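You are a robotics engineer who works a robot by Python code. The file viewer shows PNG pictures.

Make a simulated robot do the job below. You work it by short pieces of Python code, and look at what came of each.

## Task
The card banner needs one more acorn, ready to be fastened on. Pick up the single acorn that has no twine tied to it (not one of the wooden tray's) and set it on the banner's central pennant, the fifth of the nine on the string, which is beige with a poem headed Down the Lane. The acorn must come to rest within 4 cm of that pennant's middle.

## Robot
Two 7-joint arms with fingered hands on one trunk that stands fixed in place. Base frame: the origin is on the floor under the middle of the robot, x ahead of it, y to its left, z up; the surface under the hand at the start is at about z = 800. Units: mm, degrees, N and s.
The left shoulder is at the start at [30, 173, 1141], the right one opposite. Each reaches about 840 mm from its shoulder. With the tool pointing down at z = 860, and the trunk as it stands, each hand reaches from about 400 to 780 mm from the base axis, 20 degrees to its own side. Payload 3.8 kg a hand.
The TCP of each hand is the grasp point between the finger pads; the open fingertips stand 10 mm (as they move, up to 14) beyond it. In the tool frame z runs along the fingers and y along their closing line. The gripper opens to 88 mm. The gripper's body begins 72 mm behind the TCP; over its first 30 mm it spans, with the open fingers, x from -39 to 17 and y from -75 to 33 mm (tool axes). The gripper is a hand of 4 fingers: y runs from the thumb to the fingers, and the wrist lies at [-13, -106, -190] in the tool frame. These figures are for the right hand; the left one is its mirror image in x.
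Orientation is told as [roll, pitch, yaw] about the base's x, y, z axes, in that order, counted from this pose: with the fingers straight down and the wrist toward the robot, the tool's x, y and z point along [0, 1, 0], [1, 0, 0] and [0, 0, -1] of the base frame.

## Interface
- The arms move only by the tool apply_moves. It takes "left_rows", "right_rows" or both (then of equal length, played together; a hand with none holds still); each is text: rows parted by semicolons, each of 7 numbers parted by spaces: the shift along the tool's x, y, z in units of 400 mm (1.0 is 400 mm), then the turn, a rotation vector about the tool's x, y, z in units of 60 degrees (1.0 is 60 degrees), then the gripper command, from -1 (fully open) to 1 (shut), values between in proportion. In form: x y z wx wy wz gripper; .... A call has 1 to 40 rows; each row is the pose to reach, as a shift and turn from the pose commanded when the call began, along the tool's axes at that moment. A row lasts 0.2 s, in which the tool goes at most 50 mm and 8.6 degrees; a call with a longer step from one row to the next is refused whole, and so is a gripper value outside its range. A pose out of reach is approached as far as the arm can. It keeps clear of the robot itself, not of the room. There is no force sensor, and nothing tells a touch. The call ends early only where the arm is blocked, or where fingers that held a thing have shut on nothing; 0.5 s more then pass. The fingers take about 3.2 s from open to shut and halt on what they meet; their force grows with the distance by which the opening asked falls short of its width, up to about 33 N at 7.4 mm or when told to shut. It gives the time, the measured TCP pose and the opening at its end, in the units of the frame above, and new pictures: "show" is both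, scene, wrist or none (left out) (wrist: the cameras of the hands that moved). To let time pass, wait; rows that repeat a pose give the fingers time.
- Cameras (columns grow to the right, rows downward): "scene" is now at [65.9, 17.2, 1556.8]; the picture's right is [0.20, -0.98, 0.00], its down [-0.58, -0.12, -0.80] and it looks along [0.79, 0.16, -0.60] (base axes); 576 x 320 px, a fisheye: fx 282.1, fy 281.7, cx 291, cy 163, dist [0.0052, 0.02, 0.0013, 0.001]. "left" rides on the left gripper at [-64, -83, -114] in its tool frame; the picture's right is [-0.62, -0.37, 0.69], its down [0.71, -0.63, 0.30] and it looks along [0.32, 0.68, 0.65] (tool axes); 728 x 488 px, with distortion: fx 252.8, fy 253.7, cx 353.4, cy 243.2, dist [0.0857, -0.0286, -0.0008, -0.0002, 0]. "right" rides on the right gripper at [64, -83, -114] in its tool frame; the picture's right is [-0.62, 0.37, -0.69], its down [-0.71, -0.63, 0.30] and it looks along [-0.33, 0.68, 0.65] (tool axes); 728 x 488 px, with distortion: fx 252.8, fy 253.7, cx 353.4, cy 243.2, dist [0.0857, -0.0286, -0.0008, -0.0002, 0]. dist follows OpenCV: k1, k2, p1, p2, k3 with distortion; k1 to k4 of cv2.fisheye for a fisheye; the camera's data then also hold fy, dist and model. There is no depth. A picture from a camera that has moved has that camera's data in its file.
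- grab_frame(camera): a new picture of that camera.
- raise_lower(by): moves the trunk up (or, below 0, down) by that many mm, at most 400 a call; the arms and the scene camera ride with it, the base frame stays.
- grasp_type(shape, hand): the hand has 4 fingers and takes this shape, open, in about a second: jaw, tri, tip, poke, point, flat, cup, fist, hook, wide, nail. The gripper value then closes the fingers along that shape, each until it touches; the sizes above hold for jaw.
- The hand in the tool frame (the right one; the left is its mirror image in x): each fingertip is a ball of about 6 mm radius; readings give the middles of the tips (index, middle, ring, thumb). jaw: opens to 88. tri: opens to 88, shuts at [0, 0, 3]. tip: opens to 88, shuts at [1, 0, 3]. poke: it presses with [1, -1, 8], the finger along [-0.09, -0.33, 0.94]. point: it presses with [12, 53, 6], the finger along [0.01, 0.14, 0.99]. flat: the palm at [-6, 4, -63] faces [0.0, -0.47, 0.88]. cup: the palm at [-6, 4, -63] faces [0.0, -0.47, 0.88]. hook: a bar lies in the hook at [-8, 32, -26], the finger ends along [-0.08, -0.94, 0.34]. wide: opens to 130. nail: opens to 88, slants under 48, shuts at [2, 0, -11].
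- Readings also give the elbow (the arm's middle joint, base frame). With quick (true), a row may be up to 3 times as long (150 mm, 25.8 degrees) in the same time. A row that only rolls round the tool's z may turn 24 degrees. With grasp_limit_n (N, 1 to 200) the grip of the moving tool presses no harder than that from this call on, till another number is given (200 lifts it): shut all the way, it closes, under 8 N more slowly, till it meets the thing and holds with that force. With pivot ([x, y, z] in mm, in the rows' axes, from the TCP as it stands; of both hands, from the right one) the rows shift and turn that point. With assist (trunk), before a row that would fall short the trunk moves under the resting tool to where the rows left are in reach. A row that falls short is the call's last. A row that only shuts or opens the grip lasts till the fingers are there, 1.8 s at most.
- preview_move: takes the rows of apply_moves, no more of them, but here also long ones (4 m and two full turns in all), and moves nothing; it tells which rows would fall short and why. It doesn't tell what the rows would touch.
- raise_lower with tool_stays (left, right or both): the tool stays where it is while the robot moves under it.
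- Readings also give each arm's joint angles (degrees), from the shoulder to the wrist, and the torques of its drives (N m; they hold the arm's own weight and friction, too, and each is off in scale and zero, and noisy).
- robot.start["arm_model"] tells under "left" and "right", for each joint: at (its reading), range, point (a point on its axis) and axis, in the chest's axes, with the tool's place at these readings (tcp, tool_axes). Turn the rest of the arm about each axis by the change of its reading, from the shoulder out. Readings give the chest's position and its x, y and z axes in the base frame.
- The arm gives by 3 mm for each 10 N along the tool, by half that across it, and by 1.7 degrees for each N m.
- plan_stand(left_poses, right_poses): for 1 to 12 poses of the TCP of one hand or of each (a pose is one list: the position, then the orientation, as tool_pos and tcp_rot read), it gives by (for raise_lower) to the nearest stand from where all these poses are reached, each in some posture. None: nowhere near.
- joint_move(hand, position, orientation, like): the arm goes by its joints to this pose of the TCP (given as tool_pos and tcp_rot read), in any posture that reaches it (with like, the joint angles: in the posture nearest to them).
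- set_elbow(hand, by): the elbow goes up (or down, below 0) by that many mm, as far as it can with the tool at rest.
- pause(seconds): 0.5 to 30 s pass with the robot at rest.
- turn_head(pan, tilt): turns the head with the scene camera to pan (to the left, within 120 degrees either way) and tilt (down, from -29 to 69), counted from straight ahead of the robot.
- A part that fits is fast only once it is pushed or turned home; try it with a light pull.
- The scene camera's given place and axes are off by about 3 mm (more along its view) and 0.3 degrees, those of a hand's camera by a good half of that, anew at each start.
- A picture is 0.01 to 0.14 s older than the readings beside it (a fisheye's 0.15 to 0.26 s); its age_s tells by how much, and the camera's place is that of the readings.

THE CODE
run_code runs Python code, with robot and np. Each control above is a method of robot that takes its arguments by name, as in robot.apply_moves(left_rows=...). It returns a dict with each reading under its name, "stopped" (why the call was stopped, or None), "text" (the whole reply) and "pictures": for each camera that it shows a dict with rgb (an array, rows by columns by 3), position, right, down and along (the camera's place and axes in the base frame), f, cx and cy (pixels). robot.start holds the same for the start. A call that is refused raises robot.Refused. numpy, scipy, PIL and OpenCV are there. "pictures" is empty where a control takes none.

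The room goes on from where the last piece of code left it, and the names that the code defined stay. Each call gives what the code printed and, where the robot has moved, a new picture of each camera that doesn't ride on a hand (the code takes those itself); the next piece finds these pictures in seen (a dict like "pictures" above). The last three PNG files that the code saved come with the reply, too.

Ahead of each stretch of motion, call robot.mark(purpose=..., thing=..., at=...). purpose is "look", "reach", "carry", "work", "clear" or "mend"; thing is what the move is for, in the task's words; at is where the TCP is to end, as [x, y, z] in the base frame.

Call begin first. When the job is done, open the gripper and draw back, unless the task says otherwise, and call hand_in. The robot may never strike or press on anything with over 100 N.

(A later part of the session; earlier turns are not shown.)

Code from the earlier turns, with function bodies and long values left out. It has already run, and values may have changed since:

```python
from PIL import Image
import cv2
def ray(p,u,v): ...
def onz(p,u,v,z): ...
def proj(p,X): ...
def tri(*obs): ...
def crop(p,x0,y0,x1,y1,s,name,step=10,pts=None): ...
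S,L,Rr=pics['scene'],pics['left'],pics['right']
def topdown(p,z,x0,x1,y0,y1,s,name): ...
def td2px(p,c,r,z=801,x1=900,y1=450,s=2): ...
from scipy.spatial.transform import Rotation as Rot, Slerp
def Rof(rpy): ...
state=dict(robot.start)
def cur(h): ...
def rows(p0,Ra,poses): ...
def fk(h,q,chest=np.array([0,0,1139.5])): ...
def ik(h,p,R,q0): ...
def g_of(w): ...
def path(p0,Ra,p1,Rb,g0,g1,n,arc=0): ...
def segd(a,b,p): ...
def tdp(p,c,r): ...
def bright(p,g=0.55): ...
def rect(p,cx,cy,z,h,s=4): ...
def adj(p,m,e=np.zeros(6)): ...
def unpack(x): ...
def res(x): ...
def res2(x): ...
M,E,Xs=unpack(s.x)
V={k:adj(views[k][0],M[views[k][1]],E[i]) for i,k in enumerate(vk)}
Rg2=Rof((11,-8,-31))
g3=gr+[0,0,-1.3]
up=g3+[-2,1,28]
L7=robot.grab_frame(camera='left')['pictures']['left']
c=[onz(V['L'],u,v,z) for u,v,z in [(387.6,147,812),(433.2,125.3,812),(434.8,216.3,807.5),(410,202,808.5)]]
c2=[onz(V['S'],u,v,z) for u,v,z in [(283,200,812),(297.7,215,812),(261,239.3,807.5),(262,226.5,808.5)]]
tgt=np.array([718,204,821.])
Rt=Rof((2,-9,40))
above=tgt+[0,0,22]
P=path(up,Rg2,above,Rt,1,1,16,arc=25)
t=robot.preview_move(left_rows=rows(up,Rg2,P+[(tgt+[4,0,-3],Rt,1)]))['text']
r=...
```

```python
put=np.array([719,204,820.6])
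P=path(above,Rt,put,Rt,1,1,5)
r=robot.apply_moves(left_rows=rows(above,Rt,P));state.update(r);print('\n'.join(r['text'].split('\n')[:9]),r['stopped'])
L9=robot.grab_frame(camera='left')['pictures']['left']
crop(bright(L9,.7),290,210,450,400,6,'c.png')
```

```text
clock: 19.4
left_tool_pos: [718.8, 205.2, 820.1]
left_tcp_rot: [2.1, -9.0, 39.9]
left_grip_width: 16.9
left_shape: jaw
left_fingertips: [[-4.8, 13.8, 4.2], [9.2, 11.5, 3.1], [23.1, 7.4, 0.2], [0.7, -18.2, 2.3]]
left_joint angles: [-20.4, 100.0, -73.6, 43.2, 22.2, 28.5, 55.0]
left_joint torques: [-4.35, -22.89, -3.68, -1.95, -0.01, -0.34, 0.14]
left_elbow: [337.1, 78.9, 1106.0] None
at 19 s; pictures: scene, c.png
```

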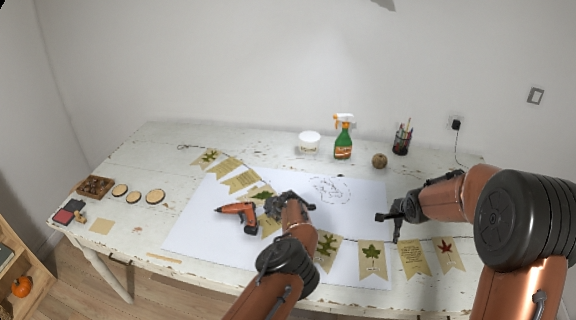

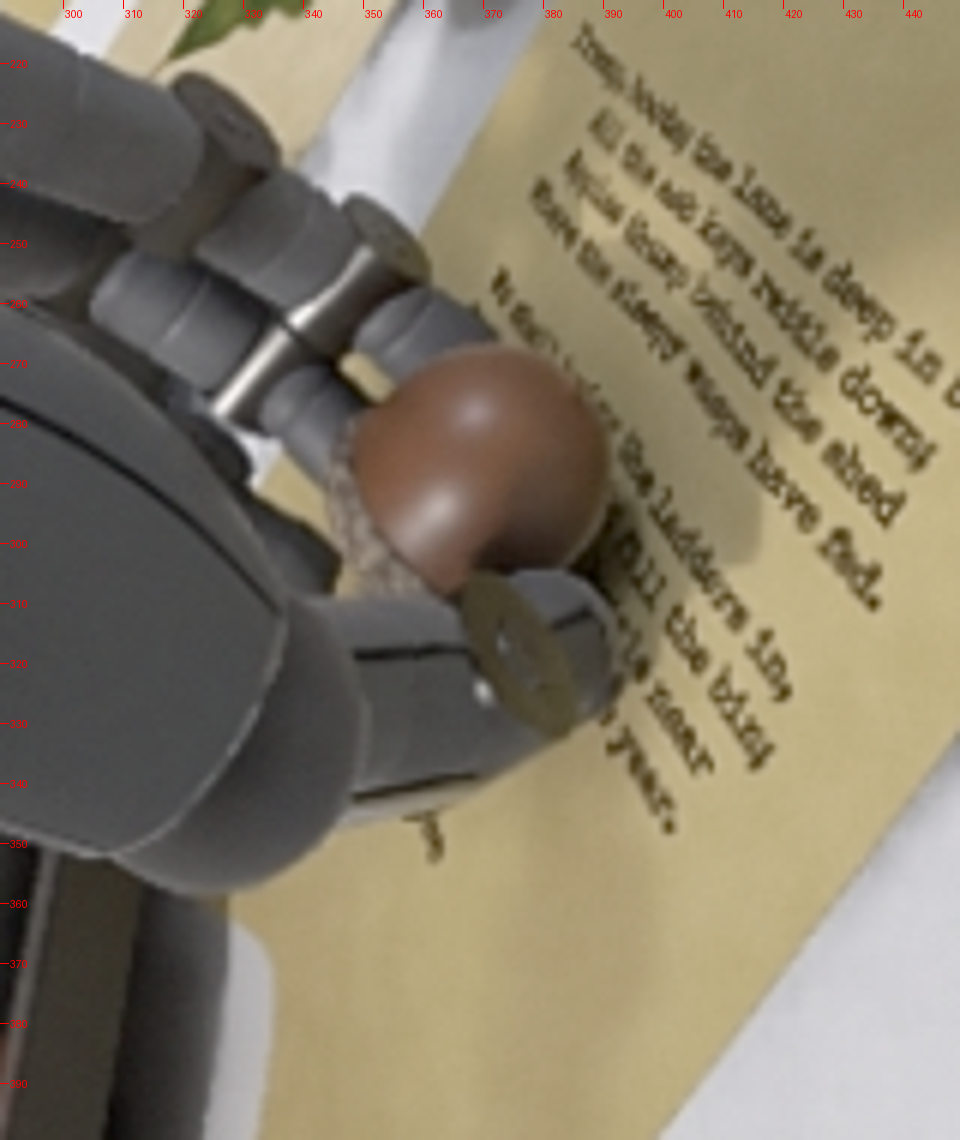

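```python
put2=put+[0,0,-1.3]
end=np.array([610,215,990.])
robot.mark(purpose='clear',thing='the acorn on the central pennant',at=end.tolist())
P=[(put2,Rt,1),(put2,Rt,g_of(20)),(put2,Rt,g_of(24)),(put2,Rt,g_of(28)),(put2+[0,0,0.5],Rt,g_of(32)),(put2+[0,0,1.5],Rt,g_of(37))]
r=robot.apply_moves(left_rows=rows(put,Rt,P));state.update(r);print('\n'.join(r['text'].split('\n')[:9]),r['stopped'])
L10=robot.grab_frame(camera='left')['pictures']['left']
crop(bright(L10,.7),290,210,450,400,6,'c.png')
```

```text
clock: 21.9
left_tool_pos: [718.9, 205.3, 820.2]
left_tcp_rot: [2.1, -9.0, 39.9]
left_grip_width: 34.2
left_shape: jaw
left_fingertips: [[-4.7, 24.4, 4.0], [10.2, 25.1, 4.0], [23.3, 24.6, 0.1], [-0.6, -24.7, 3.5]]
left_joint angles: [-20.3, 99.9, -73.5, 43.2, 22.2, 28.4, 54.9]
left_joint torques: [-3.64, -23.29, -3.98, -2.62, -0.18, -0.13, 0.14]
left_elbow: [337.1, 78.9, 1106.0] None
at 22 s; pictures: scene, c.png
```

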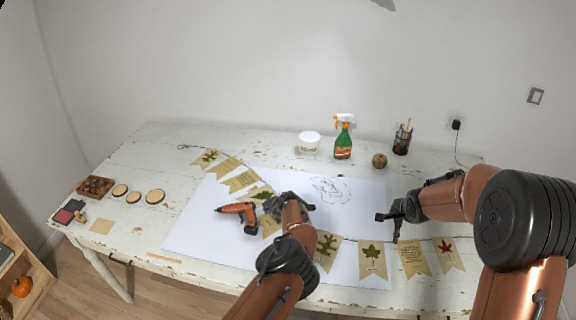

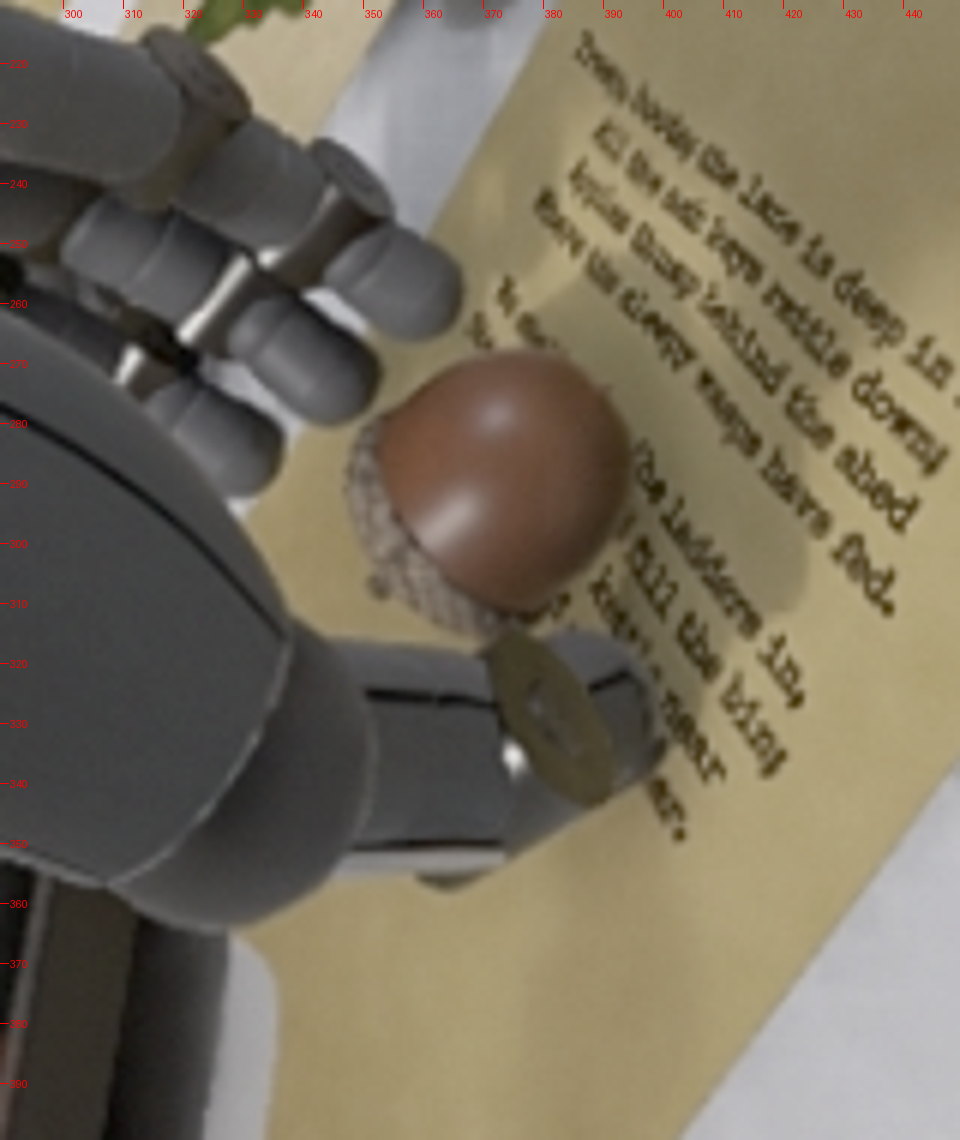

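```python
s0=put2+[0,0,1.5];end=np.array([570,260,990.]);Re=Rof((0,0,10))
robot.mark(purpose='clear',thing='the acorn on the central pennant',at=end.tolist())
c1=s0+[0,0,110];c2=s0+[-40,10,160];sl=Slerp([0,1],Rot.from_matrix([Rt,Re]));P=[];n=14
for i in range(1,n+1):
    t=i/n;u=3*t*t-2*t**3
    p_=(1-u)**3*s0+3*u*(1-u)**2*c1+3*u*u*(1-u)*c2+u**3*end
    P.append((p_,sl(np.clip((u-0.1)/0.9,0,1)).as_matrix(),g_of(min(88,37+5*(i-1)))))
t=robot.preview_move(left_rows=rows(s0,Rt,P))['text'];print(t)
if t.startswith('every'):
    r=robot.apply_moves(left_rows=rows(s0,Rt,P));state.update(r);print('\n'.join(r['text'].split('\n')[:5]),r['stopped'])
    L11=robot.grab_frame(camera='left')['pictures']['left'];S11=robot.grab_frame(camera='scene')['pictures']['scene']
    Image.fromarray(L11['rgb']).resize((1456,976),Image.LANCZOS).save('a.png')
    topdown(adj(L11,M[0]),820,560,880,80,420,3,'b.png')
    both=np.vstack([S['rgb'][130:290,170:480],S11['rgb'][130:290,170:480]])
    Image.fromarray(both).resize((310*4,320*4),Image.BICUBIC).save('c.png')
```

```text
every row is in reach
left fingertips at the last pose, as now bent (base frame): [[594.0, 260.0, 986.0], [592.0, 275.0, 986.0], [590.0, 288.0, 990.0], [545.0, 256.0, 987.0]]
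clock: 25.0
left_tool_pos: [568.0, 261.7, 988.9]
left_tcp_rot: [0.0, 0.0, 10.1]
left_grip_width: 82.1
left_shape: jaw None
at 25 s; pictures: scene, a.png, b.png, c.png
```

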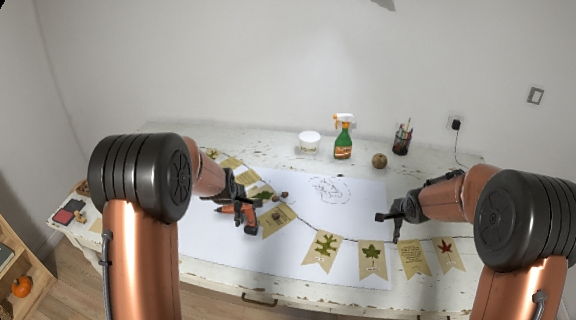

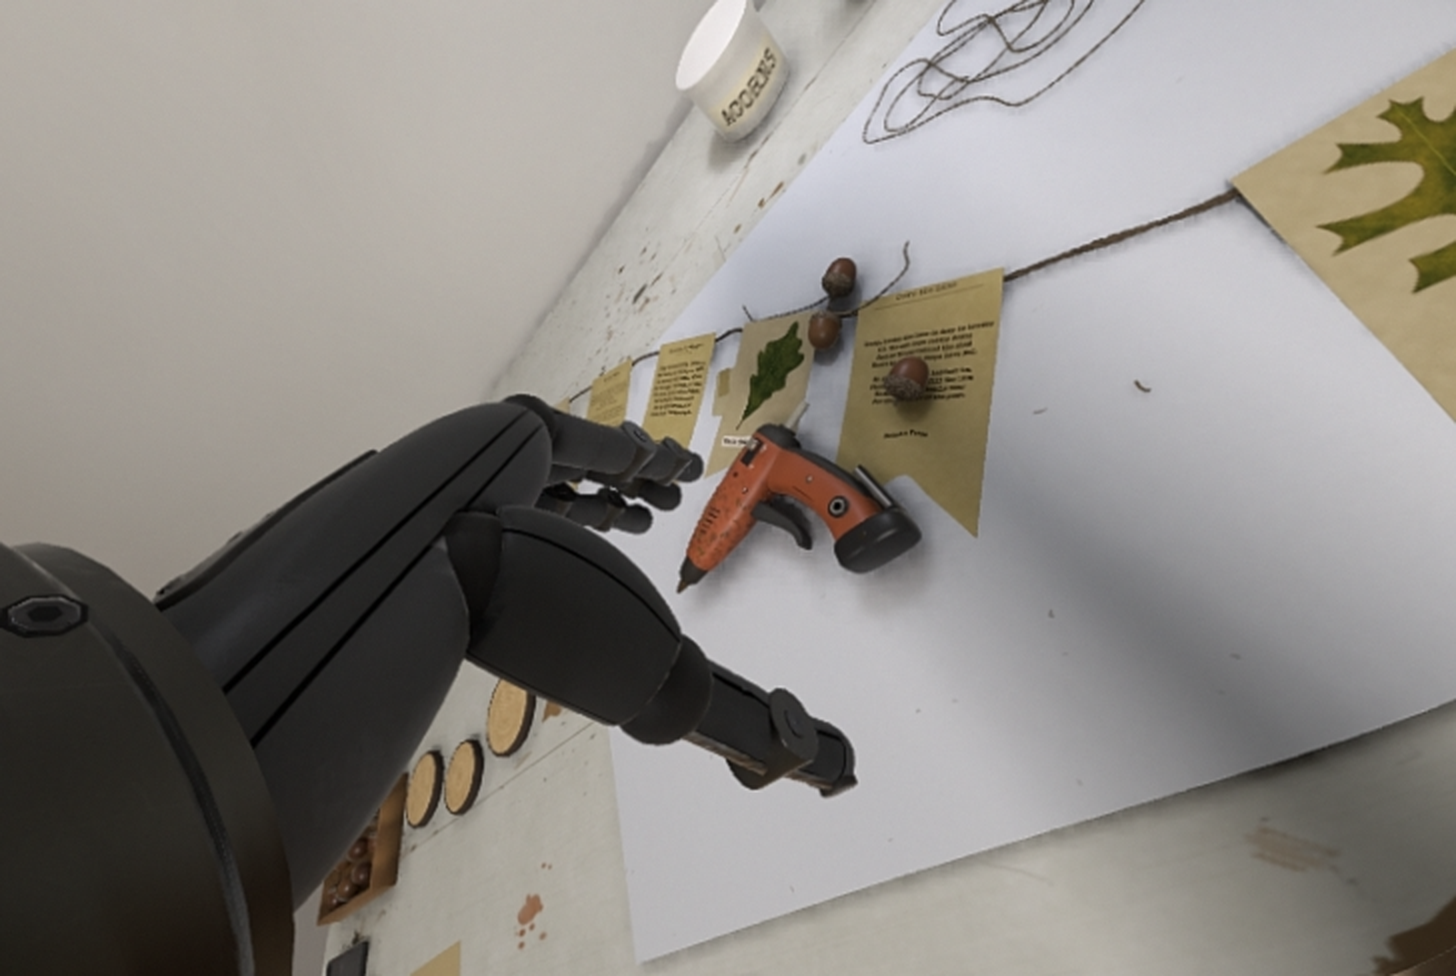

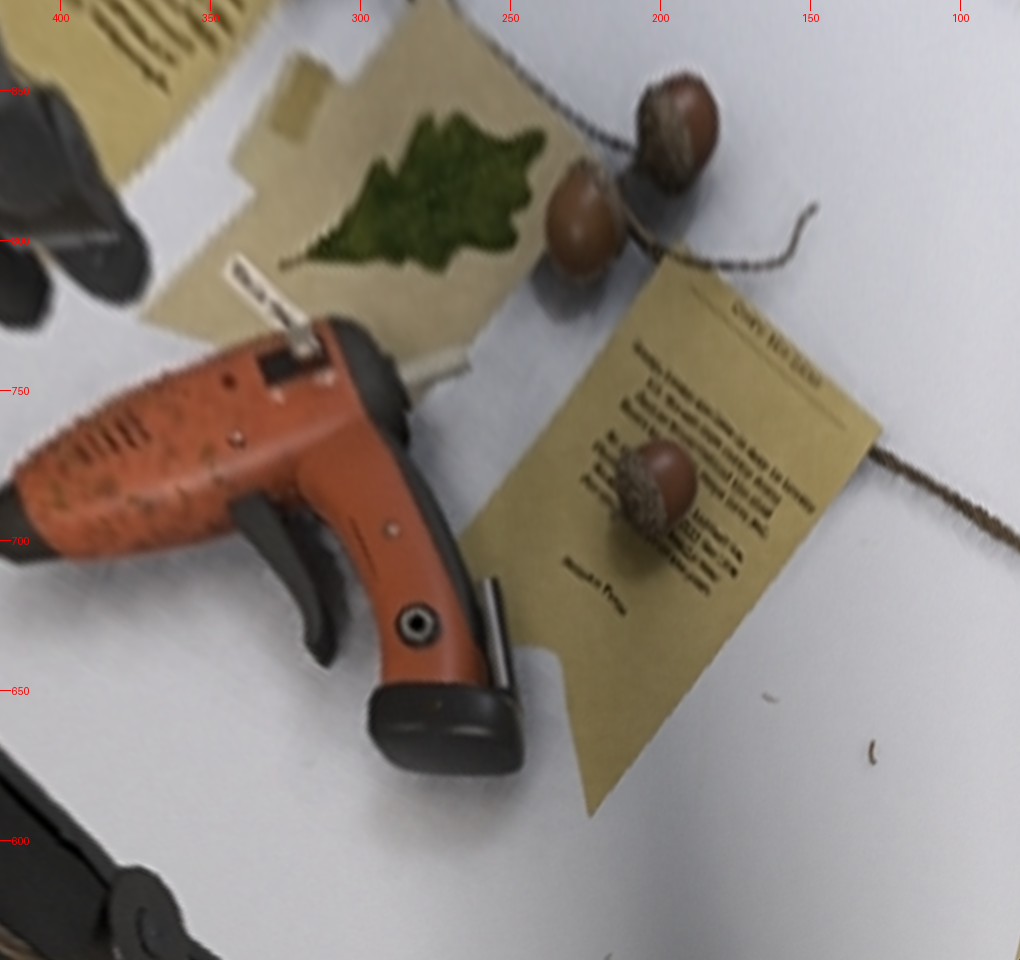

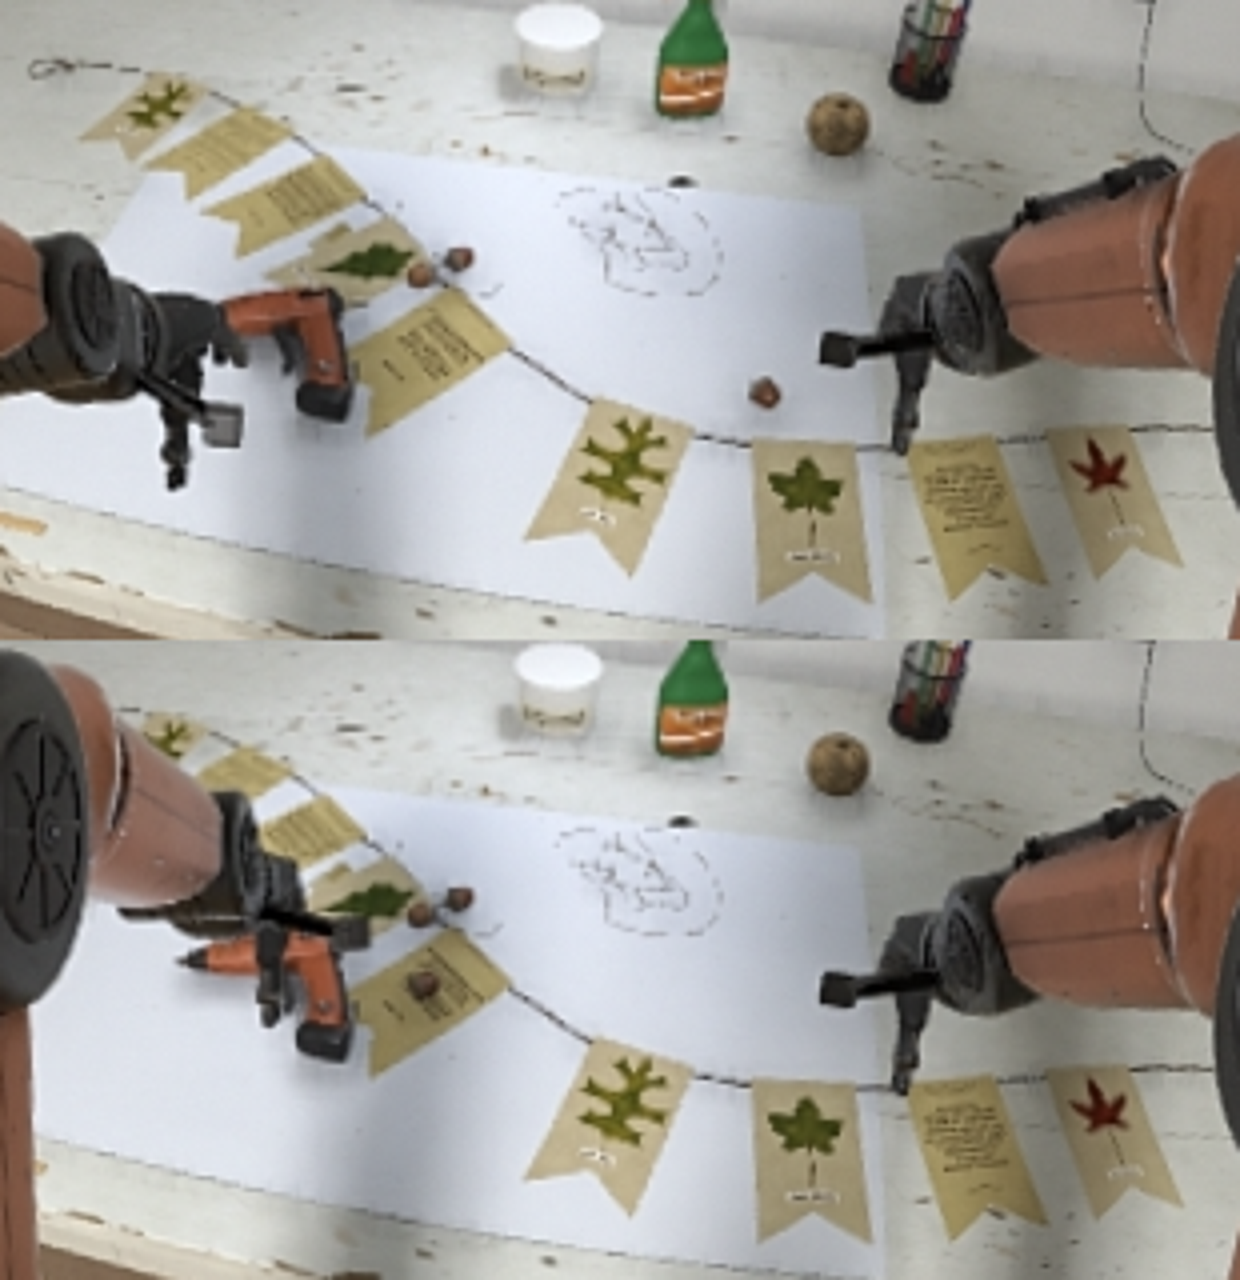

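```python
L12=robot.grab_frame(camera='left')['pictures']['left']
a=L11['rgb'][172:208,436:472];b=L12['rgb'][162:218,426:482]
m=cv2.matchTemplate(b,a,cv2.TM_CCOEFF_NORMED);_,mx,_,loc=cv2.minMaxLoc(m);print('shift px',np.array(loc)-10,mx)
q=adj(L12,M[0]);A=onz(q,453,189.5,820)
TL=onz(q,429.5,153,811);BR=onz(q,488,268.5,807)
mid=(TL+BR)/2;print(A.round(1),mid.round(1),'distance',np.linalg.norm((A-mid)[:2]).round(1))
crop(L12,395,115,525,290,6,'a.png',pts=proj(q,[A,TL,BR,mid]))
```

```text
shift px [0 0] 0.9742099046707153
[716.9 201.7 820. ] [709.  210.8 809. ] distance 12.1
at 27 s; pictures: a.png
```

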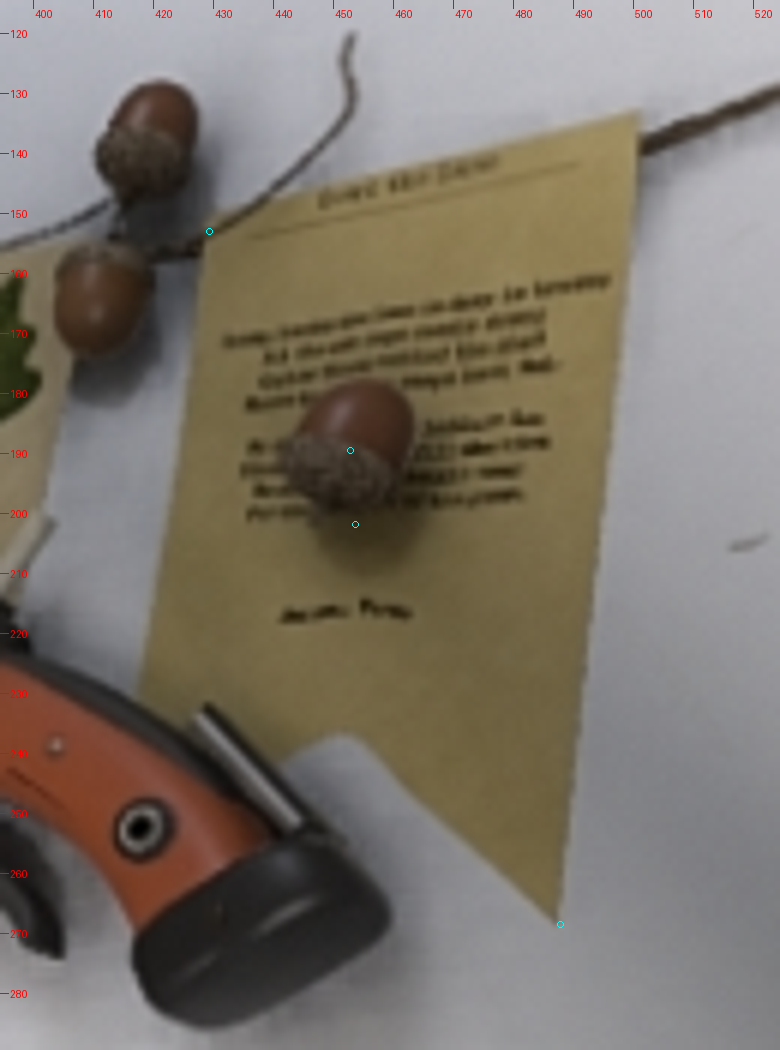

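Request:
hand_in()

```text
Handed in.
```

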